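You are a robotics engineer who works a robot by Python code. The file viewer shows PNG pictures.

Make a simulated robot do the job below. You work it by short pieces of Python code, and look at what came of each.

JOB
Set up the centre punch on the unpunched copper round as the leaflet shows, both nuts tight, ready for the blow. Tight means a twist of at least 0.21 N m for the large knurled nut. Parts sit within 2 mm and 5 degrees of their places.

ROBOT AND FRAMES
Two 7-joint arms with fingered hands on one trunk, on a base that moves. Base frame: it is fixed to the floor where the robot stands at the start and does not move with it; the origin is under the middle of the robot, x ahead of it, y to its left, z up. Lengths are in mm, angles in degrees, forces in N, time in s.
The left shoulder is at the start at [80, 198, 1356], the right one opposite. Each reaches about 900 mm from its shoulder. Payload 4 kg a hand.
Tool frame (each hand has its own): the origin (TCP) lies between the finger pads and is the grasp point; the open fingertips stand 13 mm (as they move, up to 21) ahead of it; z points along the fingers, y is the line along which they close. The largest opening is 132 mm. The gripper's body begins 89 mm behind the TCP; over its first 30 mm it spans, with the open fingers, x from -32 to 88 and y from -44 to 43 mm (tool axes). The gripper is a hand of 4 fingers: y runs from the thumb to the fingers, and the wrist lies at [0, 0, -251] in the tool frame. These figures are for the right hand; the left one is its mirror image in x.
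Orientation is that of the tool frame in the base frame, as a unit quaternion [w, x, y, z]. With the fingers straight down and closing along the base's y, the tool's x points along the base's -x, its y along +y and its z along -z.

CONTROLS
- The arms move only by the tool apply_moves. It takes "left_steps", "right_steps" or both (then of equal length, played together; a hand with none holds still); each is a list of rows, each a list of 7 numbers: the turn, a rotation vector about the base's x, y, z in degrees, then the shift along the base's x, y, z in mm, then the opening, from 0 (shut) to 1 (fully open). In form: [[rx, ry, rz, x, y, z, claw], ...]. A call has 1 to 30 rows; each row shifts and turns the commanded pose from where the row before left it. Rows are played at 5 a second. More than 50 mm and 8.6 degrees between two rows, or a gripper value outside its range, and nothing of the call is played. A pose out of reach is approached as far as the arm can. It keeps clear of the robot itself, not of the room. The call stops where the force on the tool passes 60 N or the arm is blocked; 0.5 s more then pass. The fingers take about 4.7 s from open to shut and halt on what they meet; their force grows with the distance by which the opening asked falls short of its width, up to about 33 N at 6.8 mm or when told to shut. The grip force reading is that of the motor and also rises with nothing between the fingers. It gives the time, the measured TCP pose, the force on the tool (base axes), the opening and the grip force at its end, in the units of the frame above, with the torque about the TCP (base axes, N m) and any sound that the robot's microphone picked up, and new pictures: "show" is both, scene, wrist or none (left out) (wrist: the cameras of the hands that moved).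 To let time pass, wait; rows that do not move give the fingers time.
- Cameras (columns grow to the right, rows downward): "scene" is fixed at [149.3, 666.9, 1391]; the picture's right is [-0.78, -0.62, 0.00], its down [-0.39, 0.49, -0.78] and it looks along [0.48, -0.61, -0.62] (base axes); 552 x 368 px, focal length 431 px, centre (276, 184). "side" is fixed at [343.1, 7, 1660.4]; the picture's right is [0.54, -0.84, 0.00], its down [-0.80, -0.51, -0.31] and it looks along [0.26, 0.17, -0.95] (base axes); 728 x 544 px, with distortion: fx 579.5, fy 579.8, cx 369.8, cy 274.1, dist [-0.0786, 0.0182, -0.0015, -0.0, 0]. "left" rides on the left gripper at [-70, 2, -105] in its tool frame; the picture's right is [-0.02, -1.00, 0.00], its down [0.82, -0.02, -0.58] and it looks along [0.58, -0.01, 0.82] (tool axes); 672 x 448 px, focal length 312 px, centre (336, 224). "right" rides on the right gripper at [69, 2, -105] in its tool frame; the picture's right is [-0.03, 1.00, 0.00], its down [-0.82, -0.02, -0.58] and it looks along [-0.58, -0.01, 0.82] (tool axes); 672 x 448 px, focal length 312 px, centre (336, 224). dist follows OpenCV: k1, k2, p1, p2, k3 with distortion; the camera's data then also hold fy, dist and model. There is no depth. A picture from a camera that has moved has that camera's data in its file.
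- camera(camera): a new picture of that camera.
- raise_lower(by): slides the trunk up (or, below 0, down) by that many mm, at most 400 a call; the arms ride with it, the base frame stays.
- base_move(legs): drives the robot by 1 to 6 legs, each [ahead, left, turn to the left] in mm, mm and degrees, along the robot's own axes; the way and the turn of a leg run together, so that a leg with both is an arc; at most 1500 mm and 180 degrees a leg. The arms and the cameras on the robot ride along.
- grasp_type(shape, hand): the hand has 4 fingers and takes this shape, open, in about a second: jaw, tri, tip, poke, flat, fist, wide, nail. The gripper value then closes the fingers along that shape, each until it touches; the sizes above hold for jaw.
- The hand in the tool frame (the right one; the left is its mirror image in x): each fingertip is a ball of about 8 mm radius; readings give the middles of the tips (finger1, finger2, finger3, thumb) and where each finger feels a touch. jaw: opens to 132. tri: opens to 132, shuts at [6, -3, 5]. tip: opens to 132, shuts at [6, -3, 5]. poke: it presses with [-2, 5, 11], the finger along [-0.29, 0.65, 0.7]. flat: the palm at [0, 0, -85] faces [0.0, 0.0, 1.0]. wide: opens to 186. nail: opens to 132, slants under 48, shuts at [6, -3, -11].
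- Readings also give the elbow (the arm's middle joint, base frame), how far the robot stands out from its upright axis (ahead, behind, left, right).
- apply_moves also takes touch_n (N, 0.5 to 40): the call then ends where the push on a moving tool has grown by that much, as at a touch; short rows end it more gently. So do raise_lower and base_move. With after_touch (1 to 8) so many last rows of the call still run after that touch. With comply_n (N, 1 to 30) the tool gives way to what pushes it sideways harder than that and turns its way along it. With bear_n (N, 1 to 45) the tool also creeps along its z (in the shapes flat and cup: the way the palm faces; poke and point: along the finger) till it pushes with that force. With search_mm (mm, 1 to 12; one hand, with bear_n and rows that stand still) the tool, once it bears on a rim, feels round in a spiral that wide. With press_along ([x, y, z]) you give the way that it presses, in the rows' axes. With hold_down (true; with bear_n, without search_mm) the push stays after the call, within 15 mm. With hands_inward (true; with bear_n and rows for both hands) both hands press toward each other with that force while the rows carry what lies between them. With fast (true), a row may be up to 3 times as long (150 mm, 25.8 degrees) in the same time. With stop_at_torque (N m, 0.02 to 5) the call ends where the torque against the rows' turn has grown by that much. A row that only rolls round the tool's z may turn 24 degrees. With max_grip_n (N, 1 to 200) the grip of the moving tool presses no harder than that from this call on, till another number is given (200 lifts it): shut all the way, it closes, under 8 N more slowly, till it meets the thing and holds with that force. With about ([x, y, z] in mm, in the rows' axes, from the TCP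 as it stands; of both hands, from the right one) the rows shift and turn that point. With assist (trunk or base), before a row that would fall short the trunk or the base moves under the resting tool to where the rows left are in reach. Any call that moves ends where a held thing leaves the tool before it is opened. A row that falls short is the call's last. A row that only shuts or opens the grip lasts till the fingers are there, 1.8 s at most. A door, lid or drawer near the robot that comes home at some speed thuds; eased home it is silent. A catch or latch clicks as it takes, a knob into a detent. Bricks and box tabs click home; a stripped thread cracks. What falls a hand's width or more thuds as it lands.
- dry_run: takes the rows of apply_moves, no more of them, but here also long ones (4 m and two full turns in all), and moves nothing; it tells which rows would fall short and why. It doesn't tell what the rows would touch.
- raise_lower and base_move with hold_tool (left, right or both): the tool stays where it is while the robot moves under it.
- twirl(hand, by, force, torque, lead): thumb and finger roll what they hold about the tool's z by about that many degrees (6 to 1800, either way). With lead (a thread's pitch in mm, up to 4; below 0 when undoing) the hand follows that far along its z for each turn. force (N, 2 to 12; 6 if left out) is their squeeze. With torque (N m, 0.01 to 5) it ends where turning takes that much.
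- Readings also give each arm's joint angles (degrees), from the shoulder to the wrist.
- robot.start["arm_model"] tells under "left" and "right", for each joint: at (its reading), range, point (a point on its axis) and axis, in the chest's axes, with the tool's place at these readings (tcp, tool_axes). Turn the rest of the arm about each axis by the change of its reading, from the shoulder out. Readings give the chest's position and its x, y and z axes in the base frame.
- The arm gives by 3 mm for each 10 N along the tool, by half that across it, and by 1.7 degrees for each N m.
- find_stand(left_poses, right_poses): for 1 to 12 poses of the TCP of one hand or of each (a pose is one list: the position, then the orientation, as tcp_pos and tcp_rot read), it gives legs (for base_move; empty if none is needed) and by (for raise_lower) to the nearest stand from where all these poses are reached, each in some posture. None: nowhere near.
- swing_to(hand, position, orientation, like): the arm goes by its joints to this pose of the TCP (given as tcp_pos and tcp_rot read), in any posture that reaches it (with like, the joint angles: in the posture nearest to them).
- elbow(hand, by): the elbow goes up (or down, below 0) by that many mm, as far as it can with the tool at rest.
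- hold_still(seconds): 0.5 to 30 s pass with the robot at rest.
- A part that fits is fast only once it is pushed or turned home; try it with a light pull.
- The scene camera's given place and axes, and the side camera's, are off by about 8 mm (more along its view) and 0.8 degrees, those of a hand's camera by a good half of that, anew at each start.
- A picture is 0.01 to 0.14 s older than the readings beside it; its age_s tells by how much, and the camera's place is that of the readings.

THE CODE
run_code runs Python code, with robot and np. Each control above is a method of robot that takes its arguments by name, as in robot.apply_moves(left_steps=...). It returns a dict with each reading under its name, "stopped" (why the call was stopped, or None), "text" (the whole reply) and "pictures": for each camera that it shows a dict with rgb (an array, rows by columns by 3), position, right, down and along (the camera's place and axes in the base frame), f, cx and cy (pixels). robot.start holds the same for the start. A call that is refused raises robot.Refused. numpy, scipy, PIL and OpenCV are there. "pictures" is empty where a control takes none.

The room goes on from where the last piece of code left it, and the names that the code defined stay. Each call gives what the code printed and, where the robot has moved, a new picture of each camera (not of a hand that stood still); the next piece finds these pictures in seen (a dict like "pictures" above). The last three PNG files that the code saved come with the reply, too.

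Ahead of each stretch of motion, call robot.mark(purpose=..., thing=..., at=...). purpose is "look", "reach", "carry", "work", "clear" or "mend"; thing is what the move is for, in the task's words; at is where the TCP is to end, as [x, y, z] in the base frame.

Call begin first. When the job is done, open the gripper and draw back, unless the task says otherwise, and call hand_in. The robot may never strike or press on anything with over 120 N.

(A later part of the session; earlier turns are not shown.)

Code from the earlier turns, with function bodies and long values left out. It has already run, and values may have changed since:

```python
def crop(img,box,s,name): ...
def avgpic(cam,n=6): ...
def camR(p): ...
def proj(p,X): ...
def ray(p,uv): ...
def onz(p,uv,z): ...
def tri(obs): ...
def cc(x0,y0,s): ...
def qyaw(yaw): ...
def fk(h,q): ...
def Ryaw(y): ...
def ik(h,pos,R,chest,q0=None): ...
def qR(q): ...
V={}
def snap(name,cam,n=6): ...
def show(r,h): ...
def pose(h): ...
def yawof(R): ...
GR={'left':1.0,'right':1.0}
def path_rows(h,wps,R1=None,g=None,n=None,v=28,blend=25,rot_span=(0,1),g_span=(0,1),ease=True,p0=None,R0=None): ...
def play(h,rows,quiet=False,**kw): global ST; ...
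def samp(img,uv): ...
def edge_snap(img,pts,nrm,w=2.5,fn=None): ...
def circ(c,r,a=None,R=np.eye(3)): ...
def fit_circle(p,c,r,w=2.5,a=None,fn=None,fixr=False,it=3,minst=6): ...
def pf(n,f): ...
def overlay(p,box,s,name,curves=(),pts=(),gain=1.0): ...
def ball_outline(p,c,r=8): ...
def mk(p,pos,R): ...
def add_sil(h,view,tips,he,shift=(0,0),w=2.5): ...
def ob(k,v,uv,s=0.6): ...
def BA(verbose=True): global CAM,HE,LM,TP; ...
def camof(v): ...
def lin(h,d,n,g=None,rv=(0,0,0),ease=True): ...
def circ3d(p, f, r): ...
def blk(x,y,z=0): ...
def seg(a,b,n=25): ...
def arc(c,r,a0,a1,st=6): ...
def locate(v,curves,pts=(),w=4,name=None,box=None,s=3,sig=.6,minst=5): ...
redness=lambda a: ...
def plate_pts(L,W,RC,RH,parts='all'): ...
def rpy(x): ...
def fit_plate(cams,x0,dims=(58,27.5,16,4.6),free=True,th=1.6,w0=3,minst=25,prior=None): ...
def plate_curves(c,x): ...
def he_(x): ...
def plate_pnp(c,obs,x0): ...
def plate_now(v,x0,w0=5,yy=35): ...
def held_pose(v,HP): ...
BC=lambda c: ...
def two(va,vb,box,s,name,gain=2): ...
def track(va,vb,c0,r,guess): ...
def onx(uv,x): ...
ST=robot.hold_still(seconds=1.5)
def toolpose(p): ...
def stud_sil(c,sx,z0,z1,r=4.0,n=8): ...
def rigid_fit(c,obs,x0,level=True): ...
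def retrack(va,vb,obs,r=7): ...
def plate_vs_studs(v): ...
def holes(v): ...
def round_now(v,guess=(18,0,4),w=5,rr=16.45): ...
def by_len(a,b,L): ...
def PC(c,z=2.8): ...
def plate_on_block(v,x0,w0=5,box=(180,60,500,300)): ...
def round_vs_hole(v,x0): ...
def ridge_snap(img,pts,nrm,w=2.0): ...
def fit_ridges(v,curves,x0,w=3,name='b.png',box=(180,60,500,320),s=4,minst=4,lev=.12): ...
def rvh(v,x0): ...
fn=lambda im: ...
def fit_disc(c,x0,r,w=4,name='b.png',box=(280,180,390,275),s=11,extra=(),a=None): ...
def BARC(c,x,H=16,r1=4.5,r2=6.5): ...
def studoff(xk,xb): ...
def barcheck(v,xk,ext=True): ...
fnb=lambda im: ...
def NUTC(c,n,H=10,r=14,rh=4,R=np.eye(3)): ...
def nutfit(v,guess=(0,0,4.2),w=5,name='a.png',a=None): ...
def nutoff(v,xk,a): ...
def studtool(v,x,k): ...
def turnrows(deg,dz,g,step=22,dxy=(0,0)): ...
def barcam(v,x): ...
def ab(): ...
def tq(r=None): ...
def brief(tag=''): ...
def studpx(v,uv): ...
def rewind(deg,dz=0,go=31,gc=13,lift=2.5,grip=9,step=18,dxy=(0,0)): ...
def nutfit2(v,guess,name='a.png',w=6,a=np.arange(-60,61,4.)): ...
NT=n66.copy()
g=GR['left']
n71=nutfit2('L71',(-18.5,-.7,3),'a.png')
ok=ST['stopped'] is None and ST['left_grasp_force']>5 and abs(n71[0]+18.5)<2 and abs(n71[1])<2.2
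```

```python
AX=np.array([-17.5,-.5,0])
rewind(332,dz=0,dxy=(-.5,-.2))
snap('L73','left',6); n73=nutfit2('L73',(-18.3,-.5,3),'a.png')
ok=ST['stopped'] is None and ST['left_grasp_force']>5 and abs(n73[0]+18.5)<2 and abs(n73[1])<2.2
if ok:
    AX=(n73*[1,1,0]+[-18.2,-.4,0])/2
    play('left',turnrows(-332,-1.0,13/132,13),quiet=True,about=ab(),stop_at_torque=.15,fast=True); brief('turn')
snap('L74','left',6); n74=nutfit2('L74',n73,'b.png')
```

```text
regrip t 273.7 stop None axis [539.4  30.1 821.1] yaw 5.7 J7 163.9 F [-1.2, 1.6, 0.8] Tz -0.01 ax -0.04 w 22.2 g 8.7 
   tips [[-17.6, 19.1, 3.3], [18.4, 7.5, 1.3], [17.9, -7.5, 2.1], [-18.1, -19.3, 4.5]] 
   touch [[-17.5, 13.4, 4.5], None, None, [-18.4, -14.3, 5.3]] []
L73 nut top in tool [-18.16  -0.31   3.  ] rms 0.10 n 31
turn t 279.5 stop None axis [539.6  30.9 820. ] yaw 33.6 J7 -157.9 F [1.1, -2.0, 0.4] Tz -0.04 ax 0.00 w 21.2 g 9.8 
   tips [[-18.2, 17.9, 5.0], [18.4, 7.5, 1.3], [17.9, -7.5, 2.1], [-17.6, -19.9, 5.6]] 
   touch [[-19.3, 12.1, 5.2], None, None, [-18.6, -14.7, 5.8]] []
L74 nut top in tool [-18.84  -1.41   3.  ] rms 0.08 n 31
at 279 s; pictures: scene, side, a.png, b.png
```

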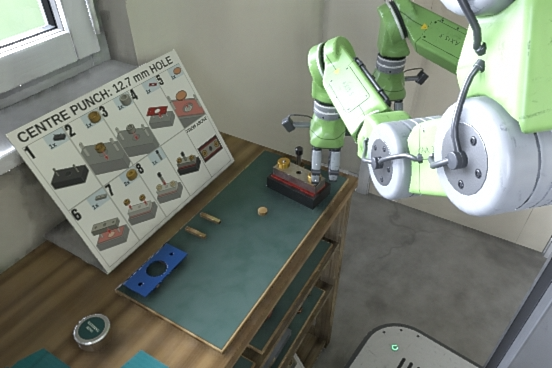

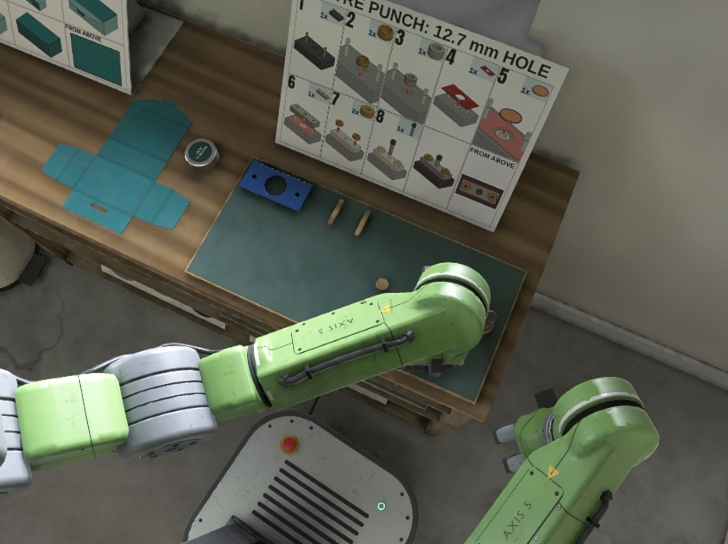

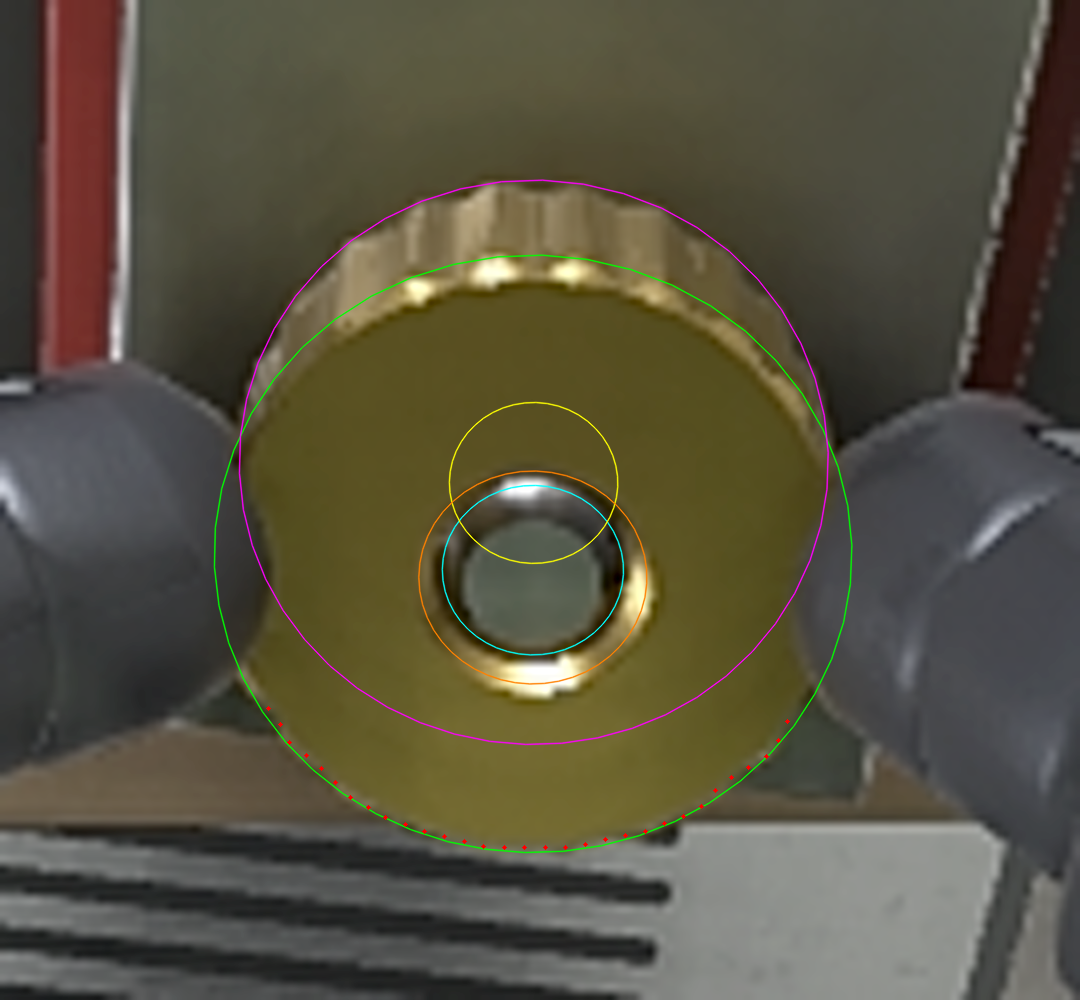

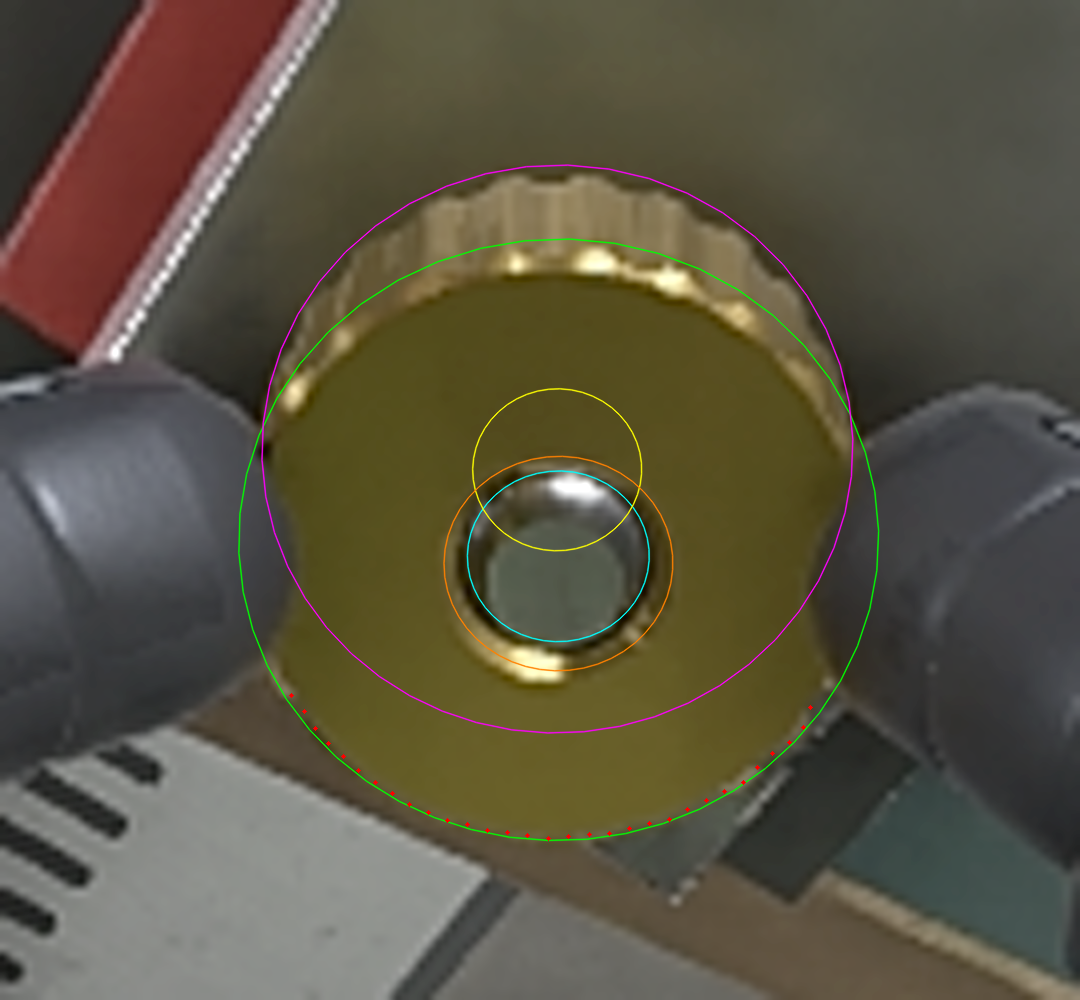

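```python
AX=np.array([-18.3,-.9,0])
rewind(235,dz=-.4,dxy=(-.2,-.2),grip=14)
snap('L75','left',6); n75=nutfit2('L75',(-18.3,-.5,3.6),'a.png')
ok=ST['stopped'] is None and ST['left_grasp_force']>5 and abs(n75[0]+18.5)<2.2 and abs(n75[1])<2.2
if ok:
    AX=n75*[1,1,0]
    play('left',turnrows(-215,-.7,13/132,8.3),quiet=True,about=ab(),stop_at_torque=.12); brief('turn')
snap('L76','left',6); n76=nutfit2('L76',n75,'b.png')
```

```text
regrip t 284.7 stop None axis [541.3  30.2 819.6] yaw -91.1 J7 64.2 F [-2.0, 0.2, 0.8] Tz 0.01 ax 0.05 w 20.9 g 14.0 
   tips [[-18.2, 17.9, 5.0], [17.9, 5.8, 0.7], [18.4, -6.2, 0.3], [-18.5, -18.6, 4.9]] 
   touch [[-19.6, 13.0, 4.8], None, None, [-18.0, -14.2, 5.1]] []
L75 nut top in tool [-16.65  -0.96   3.6 ] rms 0.11 n 31
turn t 287.5 stop stopped in row 12 (left hand): the torque grew by the amount asked; the commanded pose is now the measured one axis [538.9  30.9 819.1] yaw -172.0 J7 -13.9 F [-3.7, -1.4, -0.1] Tz 0.00 ax -0.02 w 19.8 g 14.0 
   tips [[-17.6, 19.1, 4.7], [17.9, 5.8, 0.7], [18.4, -6.2, 0.3], [-18.5, -18.6, 4.9]] 
   touch [[-17.1, 14.1, 5.0], None, None, [-16.5, -14.2, 4.9]] []
L76 nut top in tool [-15.46  -0.03   3.6 ] rms 0.14 n 31
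at 287 s; pictures: scene, left, side, a.png, b.png
```

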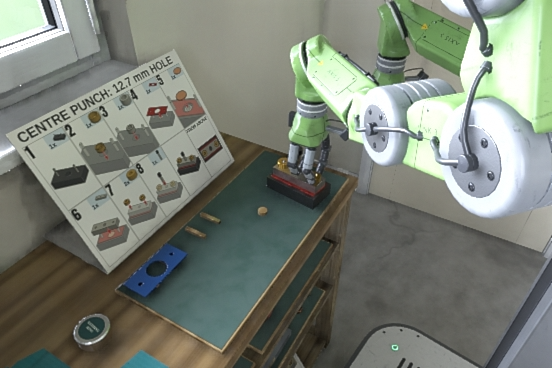

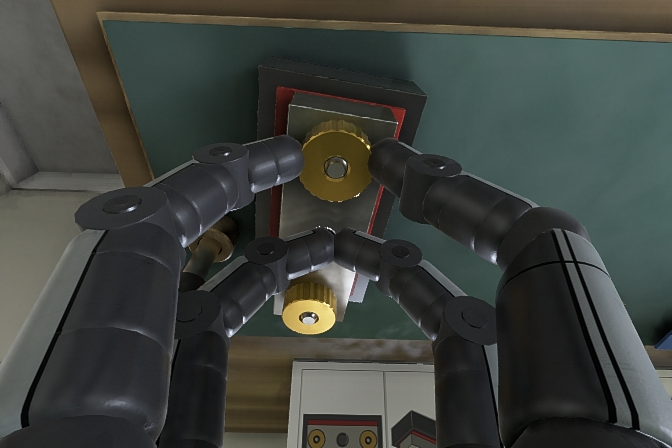

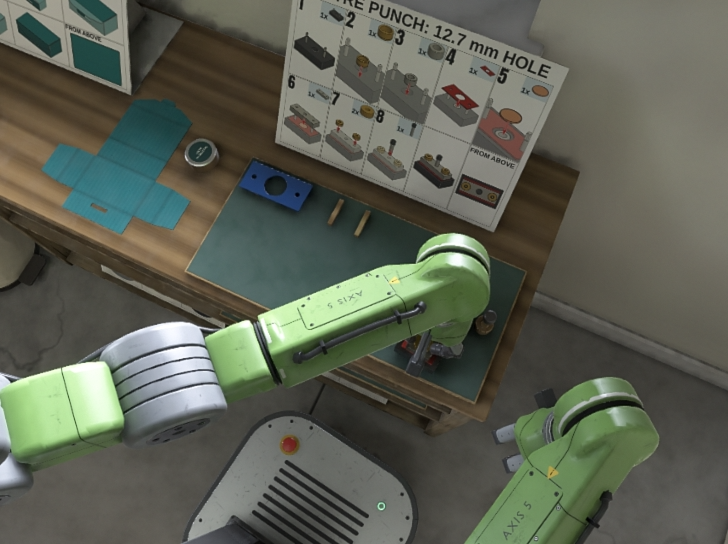

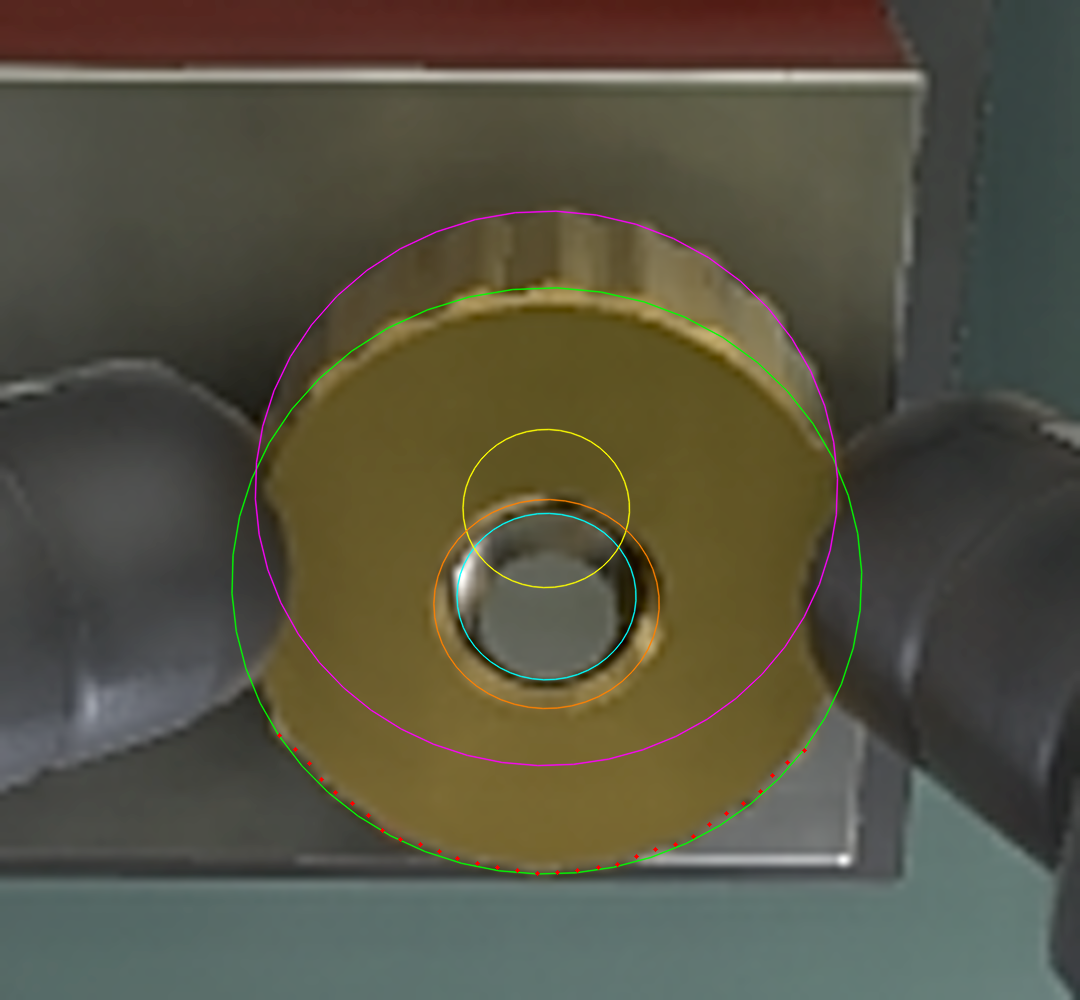

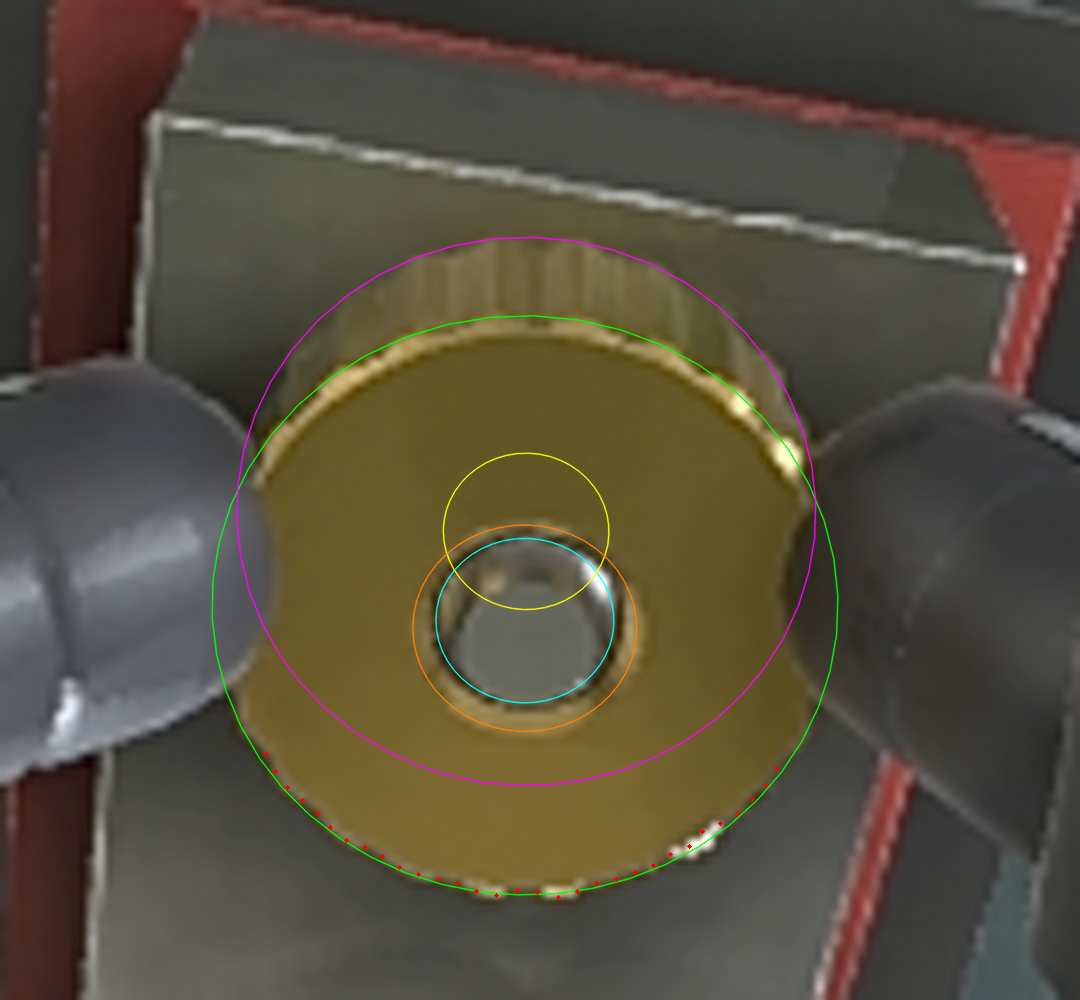

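```python
R=pose('left')[1]; d=R@[2.0,.2,0]
play('left',[[0,0,0,0,0,0,21/132],[0,0,0,float(d[0]/2),float(d[1]/2),0,27/132],[0,0,0,float(d[0]/2),float(d[1]/2),0,27/132]]+[[0,0,0,0,0,0,g/132] for g in (23,18,13)],quiet=True,max_grip_n=14); brief('centre')
snap('L77','left',6); n77=nutfit2('L77',(-18,-.3,3.6),'a.png')
ok=ST['stopped'] is None and ST['left_grasp_force']>5 and abs(n77[0]+18.3)<1.5 and abs(n77[1])<2.2
if ok:
    AX=(n77*[1,1,0]+[-18.3,-.3,0])/2
    play('left',turnrows(-125,-.4,13/132,6),quiet=True,about=ab(),stop_at_torque=.13); brief('turn')
    snap('L78','left',6); n78=nutfit2('L78',n77,'b.png')
```

```text
centre t 290.4 stop None axis [544.2  31.6 821.1] yaw -172.0 J7 -14.1 F [2.1, 0.8, -0.7] Tz -0.04 ax -0.03 w 20.2 g 14.5 
   tips [[-17.6, 19.1, 4.7], [17.4, 6.4, 1.1], [17.9, -5.9, 1.4], [-18.5, -18.6, 4.9]] 
   touch [[-20.0, 14.2, 5.1], None, None, [-20.4, -14.1, 5.3]] []
L77 nut top in tool [-20.22   0.05   3.6 ] rms 0.13 n 31
at 290 s; pictures: scene, left, side, a.png
```

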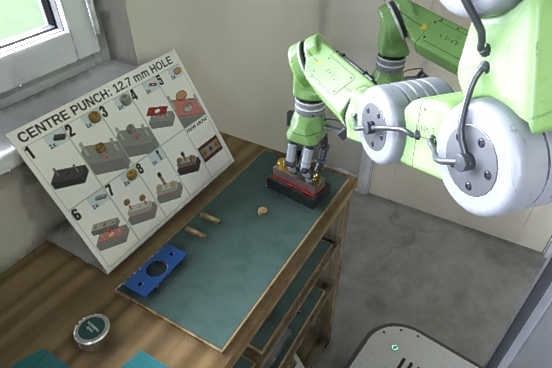

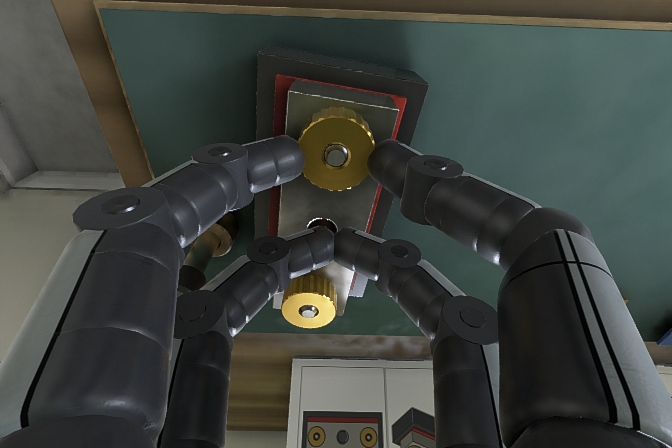

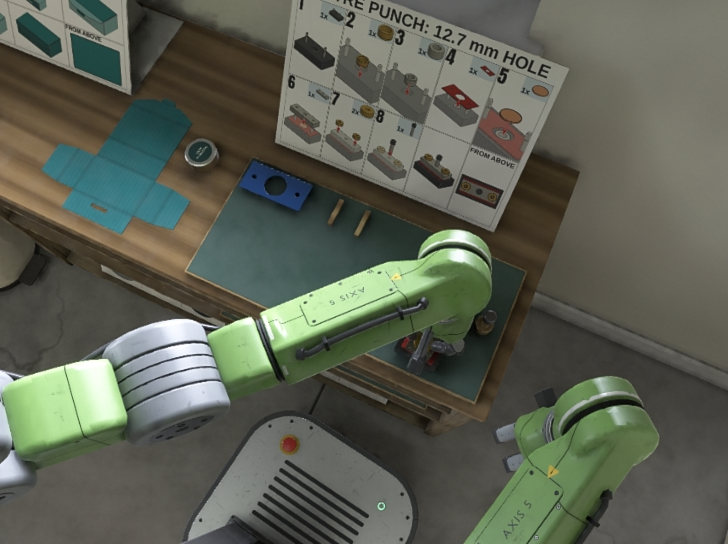

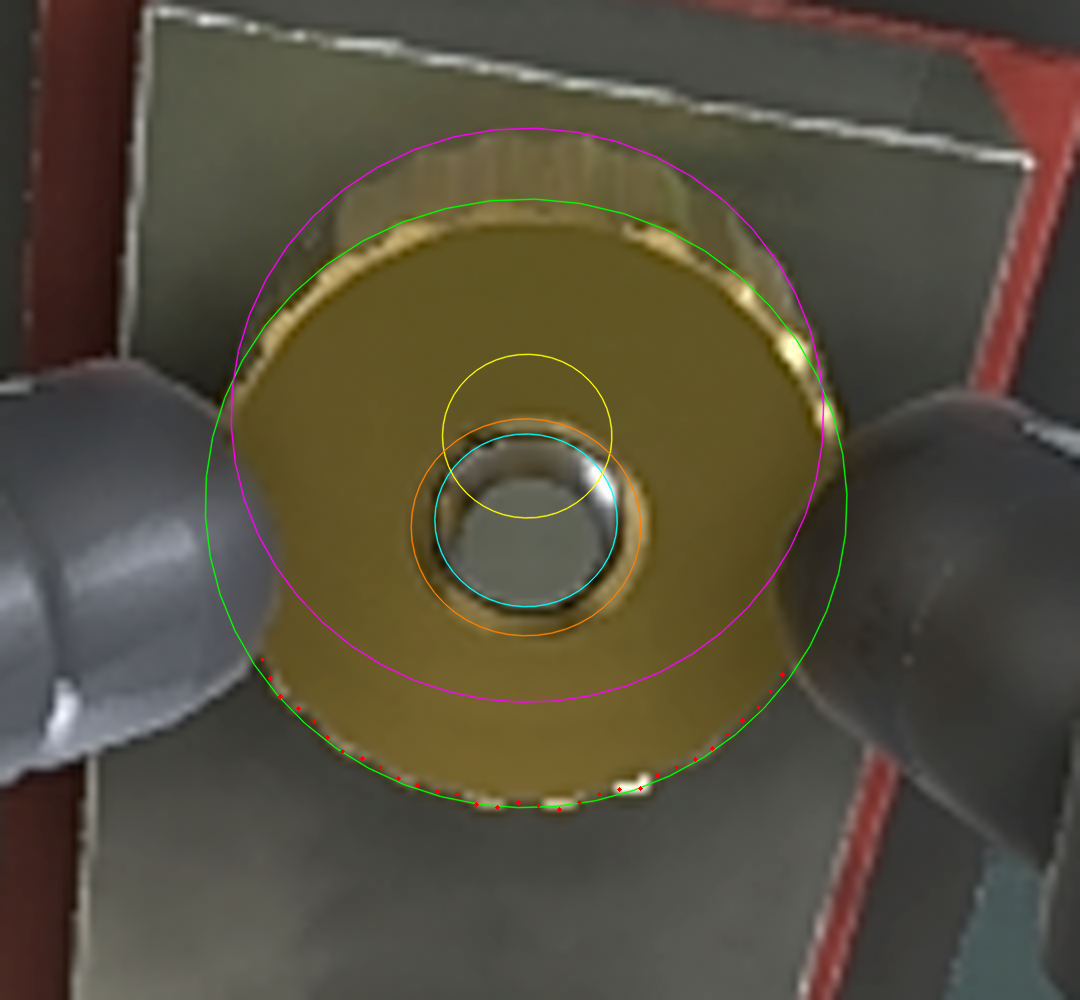

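```python
AX=np.array([-19.8,0,0]); R=pose('left')[1]; d=R@[-.6,0,0]
rows=turnrows(-125,-.5,13/132,5.5); rows[0][3]+=float(d[0]); rows[0][4]+=float(d[1])
play('left',rows,quiet=True,about=ab(),stop_at_torque=.14); brief('turn')
snap('L78','left',6); n78=nutfit2('L78',n77,'b.png')
```

```text
turn t 292.8 stop stopped in row 6 (left hand): the torque grew by the amount asked; the commanded pose is now the measured one axis [538.5  30.3 819.8] yaw 164.8 J7 -35.5 F [0.1, 1.3, 0.7] Tz 0.09 ax 0.12 w 18.4 g 14.1 
   tips [[-17.5, 18.1, 5.0], [17.4, 6.4, 1.1], [18.0, -5.3, 0.7], [-19.4, -19.8, 5.6]] 
   touch [[-19.1, 13.5, 4.9], None, None, [-18.9, -14.1, 4.4]] []
L78 nut top in tool [-18.69  -0.44   3.6 ] rms 0.06 n 31
at 293 s; pictures: scene, left, side, b.png
```

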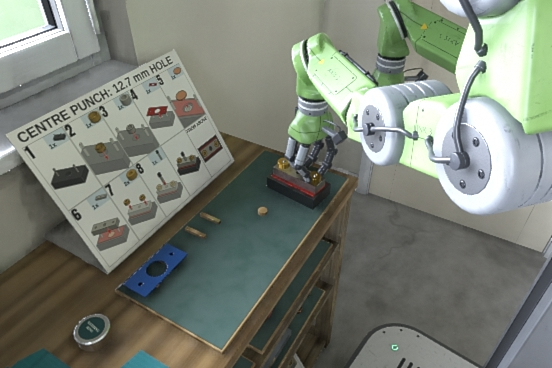

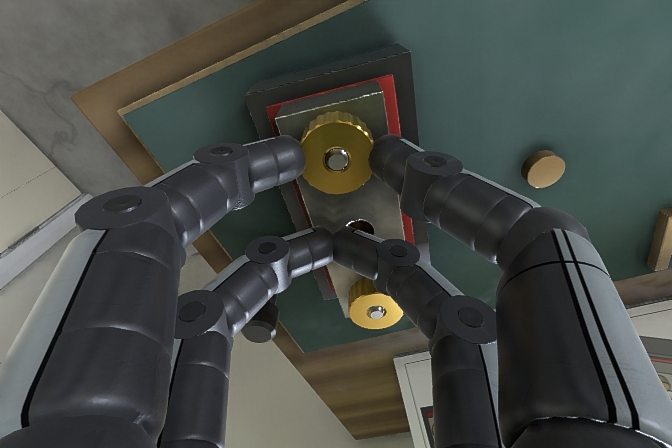

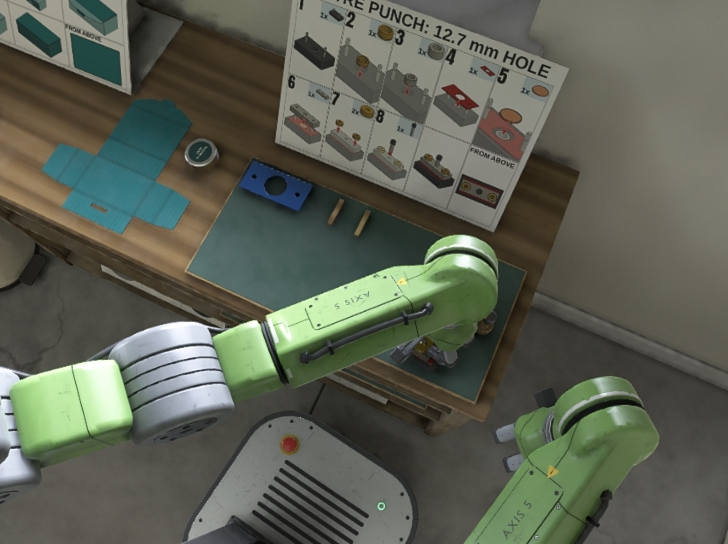

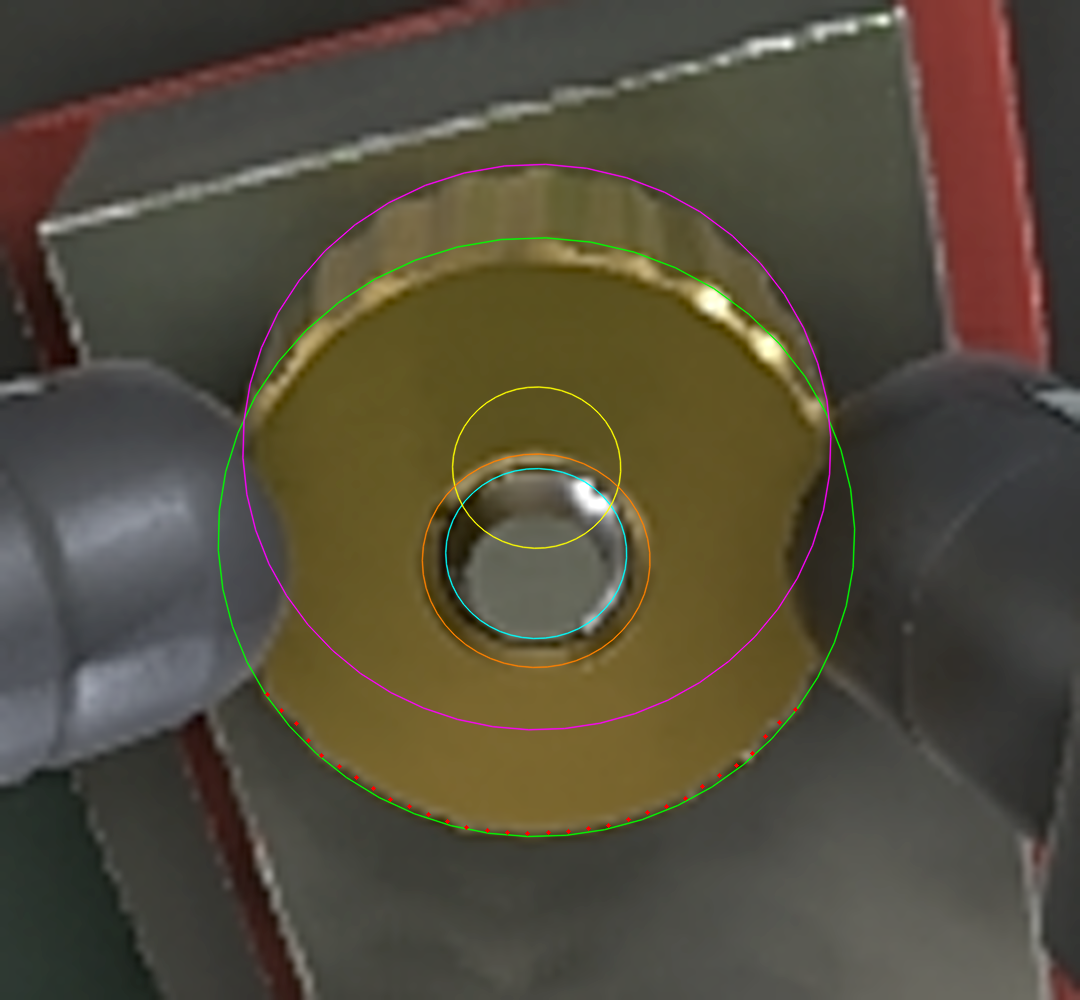

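```python
AX=np.array([-18.6,-.4,0]); g=9/132
rows=[[0,0,0,0,0,-.15,g]]*2+[[0,0,-2.5,0,0,0,g]]*22
play('left',rows,quiet=True,about=ab(),stop_at_torque=.24,max_grip_n=27); brief('tighten')
snap('L79','left',6); overlay(V['L79'],(270,90,405,215),8,'b.png',gain=1.3); print(ST['text'])
```

```text
tighten t 296.9 stop stopped in row 10 (left hand): the torque grew by the amount asked; the commanded pose is now the measured one axis [541.1  31.9 821. ] yaw 149.3 J7 -50.2 F [0.1, 0.4, 0.3] Tz 0.31 ax 0.32 w 18.4 g 27.6 
   tips [[-17.5, 18.1, 5.0], [17.9, 4.6, 1.6], [18.0, -3.7, 0.9], [-19.5, -17.6, 5.4]] 
   touch [[-18.5, 14.1, 5.1], None, None, [-18.1, -14.2, 4.2]] []
clock: 296.9
left_tcp_pos: [556.9, 22.0, 820.9]
left_tcp_rot: [0.001, 0.964, -0.265, -0.003]
left_ft_force: [0.1, 0.4, 0.3]
left_torque: [-0.03, -0.03, 0.31]
left_gripper_width: 18.4
left_grasp_force: 27.6
left_shape: jaw
left_fingertips: [[-17.5, 18.1, 5.0], [17.9, 4.6, 1.6], [18.0, -3.7, 0.9], [-19.5, -17.6, 5.4]]
left_touch: [[-18.5, 14.1, 5.1], -, -, [-18.1, -14.2, 4.2]]
left_joint angles: [-35.6, -20.3, 75.0, 34.7, 35.2, -109.0, -50.2]
left_elbow: [308.1, 198.2, 1111.1]
right_tcp_pos: [493.3, -161.5, 859.2]
right_tcp_rot: [0.001, -0.42, 0.908, 0.001]
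right_ft_force: [-0.5, -0.1, 0.3]
right_torque: [0.0, 0.0, 0.02]
right_gripper_width: 31.9
right_grasp_force: 0.1
right_shape: tip
right_fingertips: [[17.8, 23.2, 4.7], [-18.2, 22.8, 5.5], [-18.3, -23.2, 4.7], [17.5, -24.1, 4.6]]
right_joint angles: [5.2, -50.3, 69.4, 82.9, 134.7, 127.4, -10.2]
right_elbow: [186.3, -134.2, 1080.1]
left joints allow a turn about the tool's z of: [130.0, -230.0]
trunk travel left (down, up): [-745.0, 95.0]
robot x, y, heading: [149.3, 59.8, -0.1]
stands out: [467.0, 275.0, 312.0, 300.0]
chest position: [147.6, 58.9, 1335.0]
chest axes: [[1.0, 0.0, -0.0012], [0.0, 1.0, 0.0005], [0.0012, -0.0005, 1.0]]
stopped in row 10 (left hand): the torque grew by the amount asked; the commanded pose is now the measured one
at 297 s; pictures: scene, left, side, b.png
```

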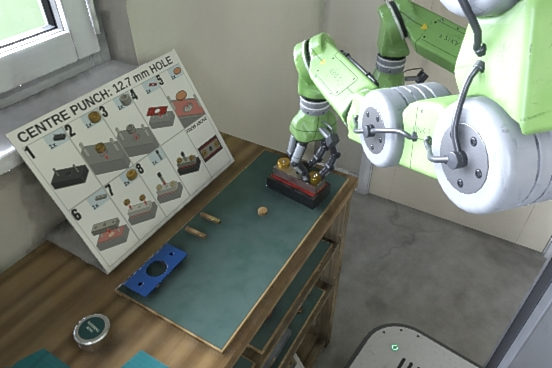

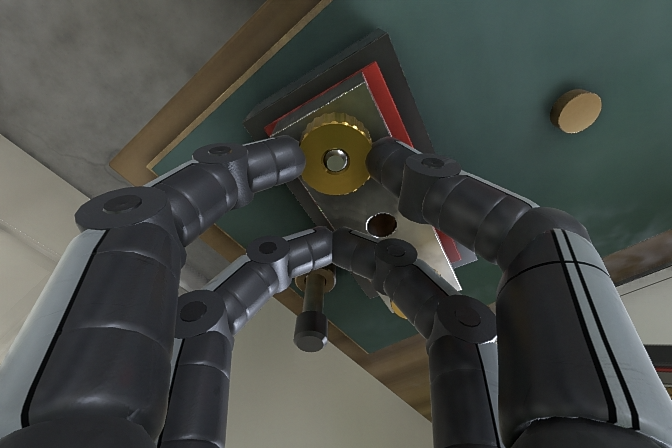

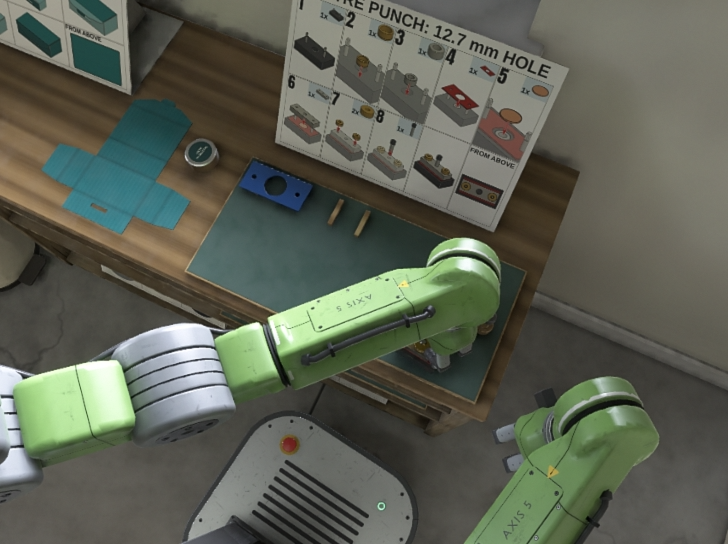

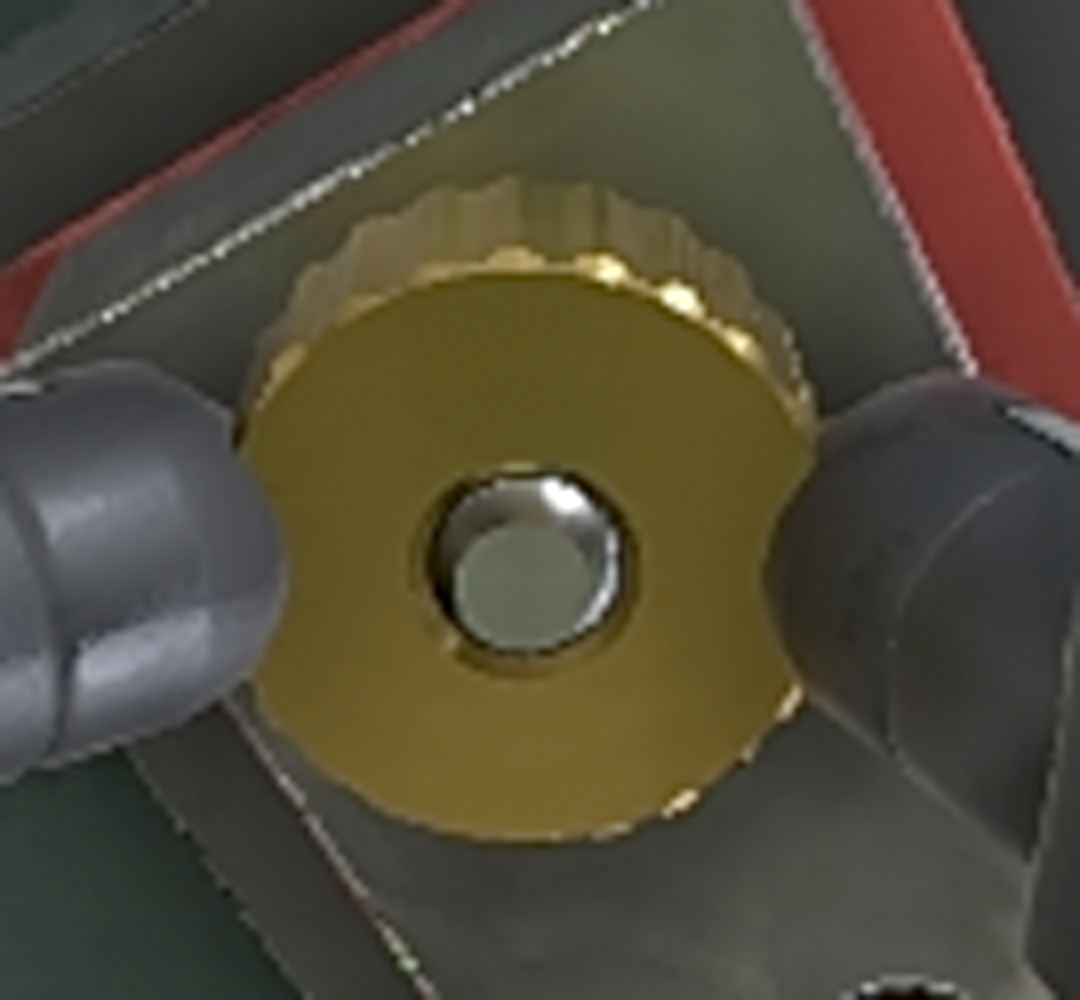

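```python
robot.mark(purpose='clear',thing='second knurled nut',at=[float(v) for v in pose('left')[0]+[0,0,2]])
play('left',[[0,0,0,0,0,0,18/132],[0,0,0,0,0,.3,26/132],[0,0,0,0,0,.7,33/132],[0,0,0,0,0,1,33/132]],quiet=True); brief('open')
assert not ST.get('left_touch')
snap('L80','left',6); n80=nutfit2('L80',(-18.6,0,5.6),None)
p0,R0=pose('left'); sn=p0+R0@(n80*[1,1,0]); print('near stud now',sn)
AX=np.array([-18.4,-.3,0])
tgt=np.r_[sn[:2]+[84,.4],p0[2]-1.6]-Ryaw(180)@AX
robot.mark(purpose='reach',thing='first knurled nut',at=[float(v) for v in tgt])
rows=path_rows('left',[p0+[0,0,20],tgt+[-3,0,21],tgt+[0,0,4]],Ryaw(180),n=11,blend=14,rot_span=(.1,.7))
print(robot.dry_run(left_steps=rows+[[0,0,0,4,-65,-10,.25],[0,0,0,0,0,70,.25]])['text'])
play('left',rows,quiet=True); brief('over')
snap('L81','left',6); pt=mk(V['L81'],*HE['left']); f=fit_circle(pt,(-18.4,0,8.5),13.8,w=7,a=np.arange(-85,86,4.),fn=fnb); print('by size',circ3d(pt,f,13.8)-[0,0,.5]); n81=nutfit2('L81',(-18.4,0,8),'a.png',w=7)
```

```text
open t 298.6 stop None axis [540.3  30.7 821.4] yaw 148.6 J7 -50.6 F [0.2, 0.2, 0.2] Tz 0.01 ax 0.02 w 33.1 g 0.0 
   tips [[-18.2, 23.9, 4.9], [18.3, 24.4, 5.9], [17.9, -23.9, 5.1], [-17.5, -25.6, 4.9]] 
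   touch None []
L80 nut top in tool [-17.61  -0.67   5.6 ] rms 0.08 n 31
near stud now [541.32  30.45 821.39]
every row is in reach
left fingertips at the last pose, as now bent (base frame): [[630.0, -58.0, 879.0], [666.0, -58.0, 879.0], [666.0, -10.0, 879.0], [630.0, -9.0, 879.0]]
over t 301.1 stop None axis [625.   31.1 823.5] yaw 179.8 J7 -28.6 F [0.0, -0.2, 0.5] Tz -0.01 ax -0.01 w 32.9 g 0.1 
   tips [[-18.2, 23.9, 4.9], [18.3, 24.4, 5.9], [17.9, -23.9, 5.1], [-17.5, -25.6, 4.9]] 
   touch None []
by size [-19.06  -0.21   9.39]
L81 nut top in tool [-19.82  -0.23   8.  ] rms 0.14 n 31
at 301 s; pictures: scene, left, side, a.png
```

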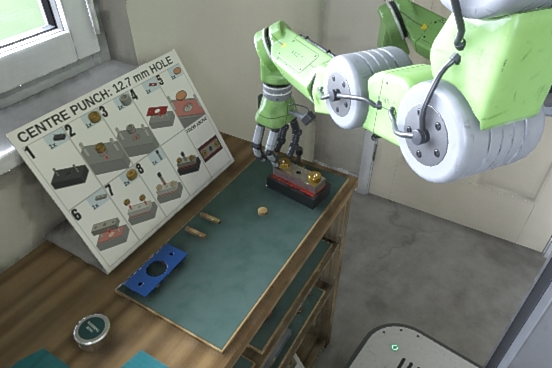

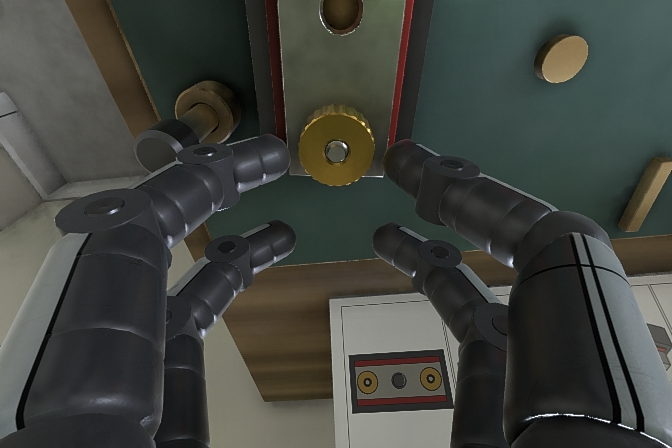

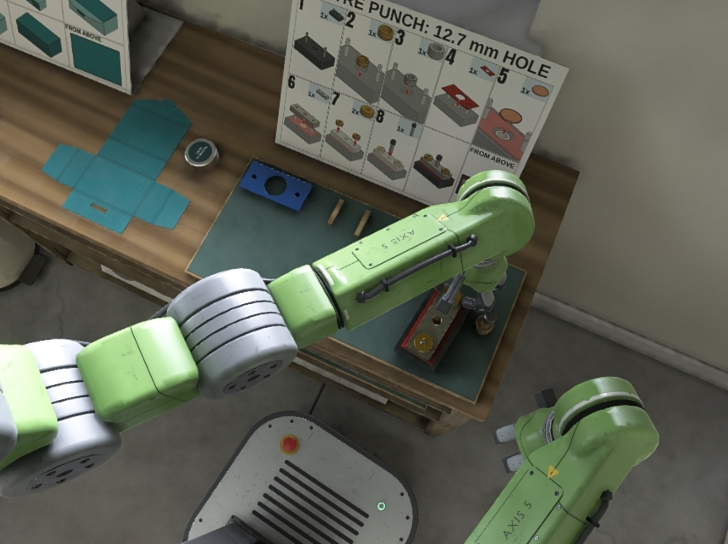

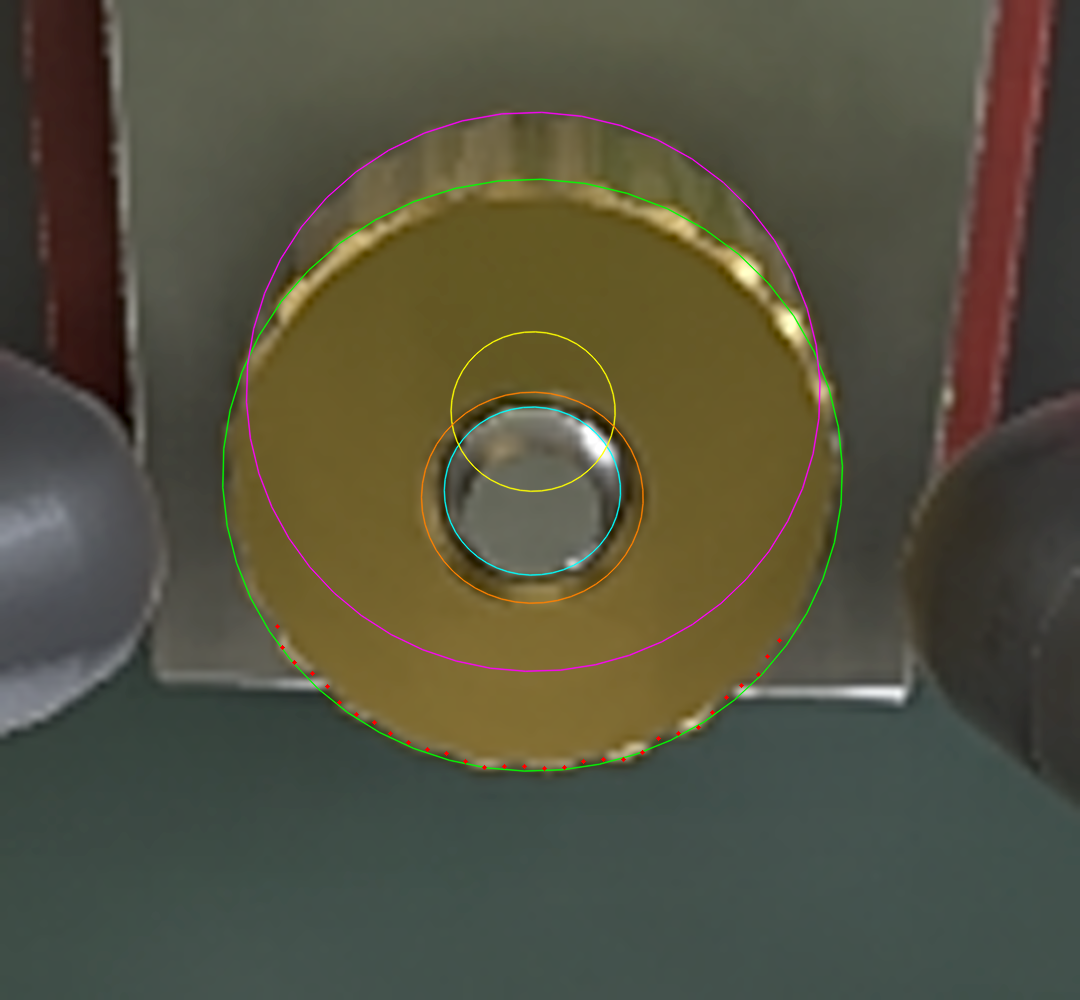

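```python
robot.mark(purpose='work',thing='first knurled nut',at=[642.3,27.5,819.4])
play('left',[[0,0,0,-.3,0,-2.2,30/132],[0,0,0,-.3,0,-1.9,27/132]]+[[0,0,0,0,0,0,g/132] for g in (24,20,15,9,9)],quiet=True,max_grip_n=27); brief('grip')
snap('L82','left',6); n82=nutfit2('L82',(-18.4,0,3.7),'a.png')
tc=ST.get('left_touch')
if abs(n82[0]+18.4)<1.8 and tc and all(k is None or k[2]<8 for k in tc):
    AX=n82*[1,1,0]; base=ST['left_torque'][2]
    play('left',[[0,0,-2,0,0,0,9/132]]*14,quiet=True,about=ab(),stop_at_torque=float(np.clip(.30-base,.24,.36))); brief('prove')
    snap('L83','left',6); n83=nutfit2('L83',n82,'b.png')
```

```text
grip t 303.0 stop None axis [625.8  31.  822.5] yaw 179.8 J7 -28.8 F [2.3, -0.6, 4.7] Tz 0.00 ax -0.01 w 21.6 g 8.9 
   tips [[-18.5, 17.8, 4.4], [18.1, 6.8, 1.2], [18.4, -7.2, 0.7], [-19.6, -18.8, 5.6]] 
   touch [[-18.2, 12.9, 7.1], None, None, [-19.3, -14.3, 7.0]] []
L82 nut top in tool [-20.99  -0.35   3.7 ] rms 0.10 n 30
at 303 s; pictures: scene, left, side, a.png
```

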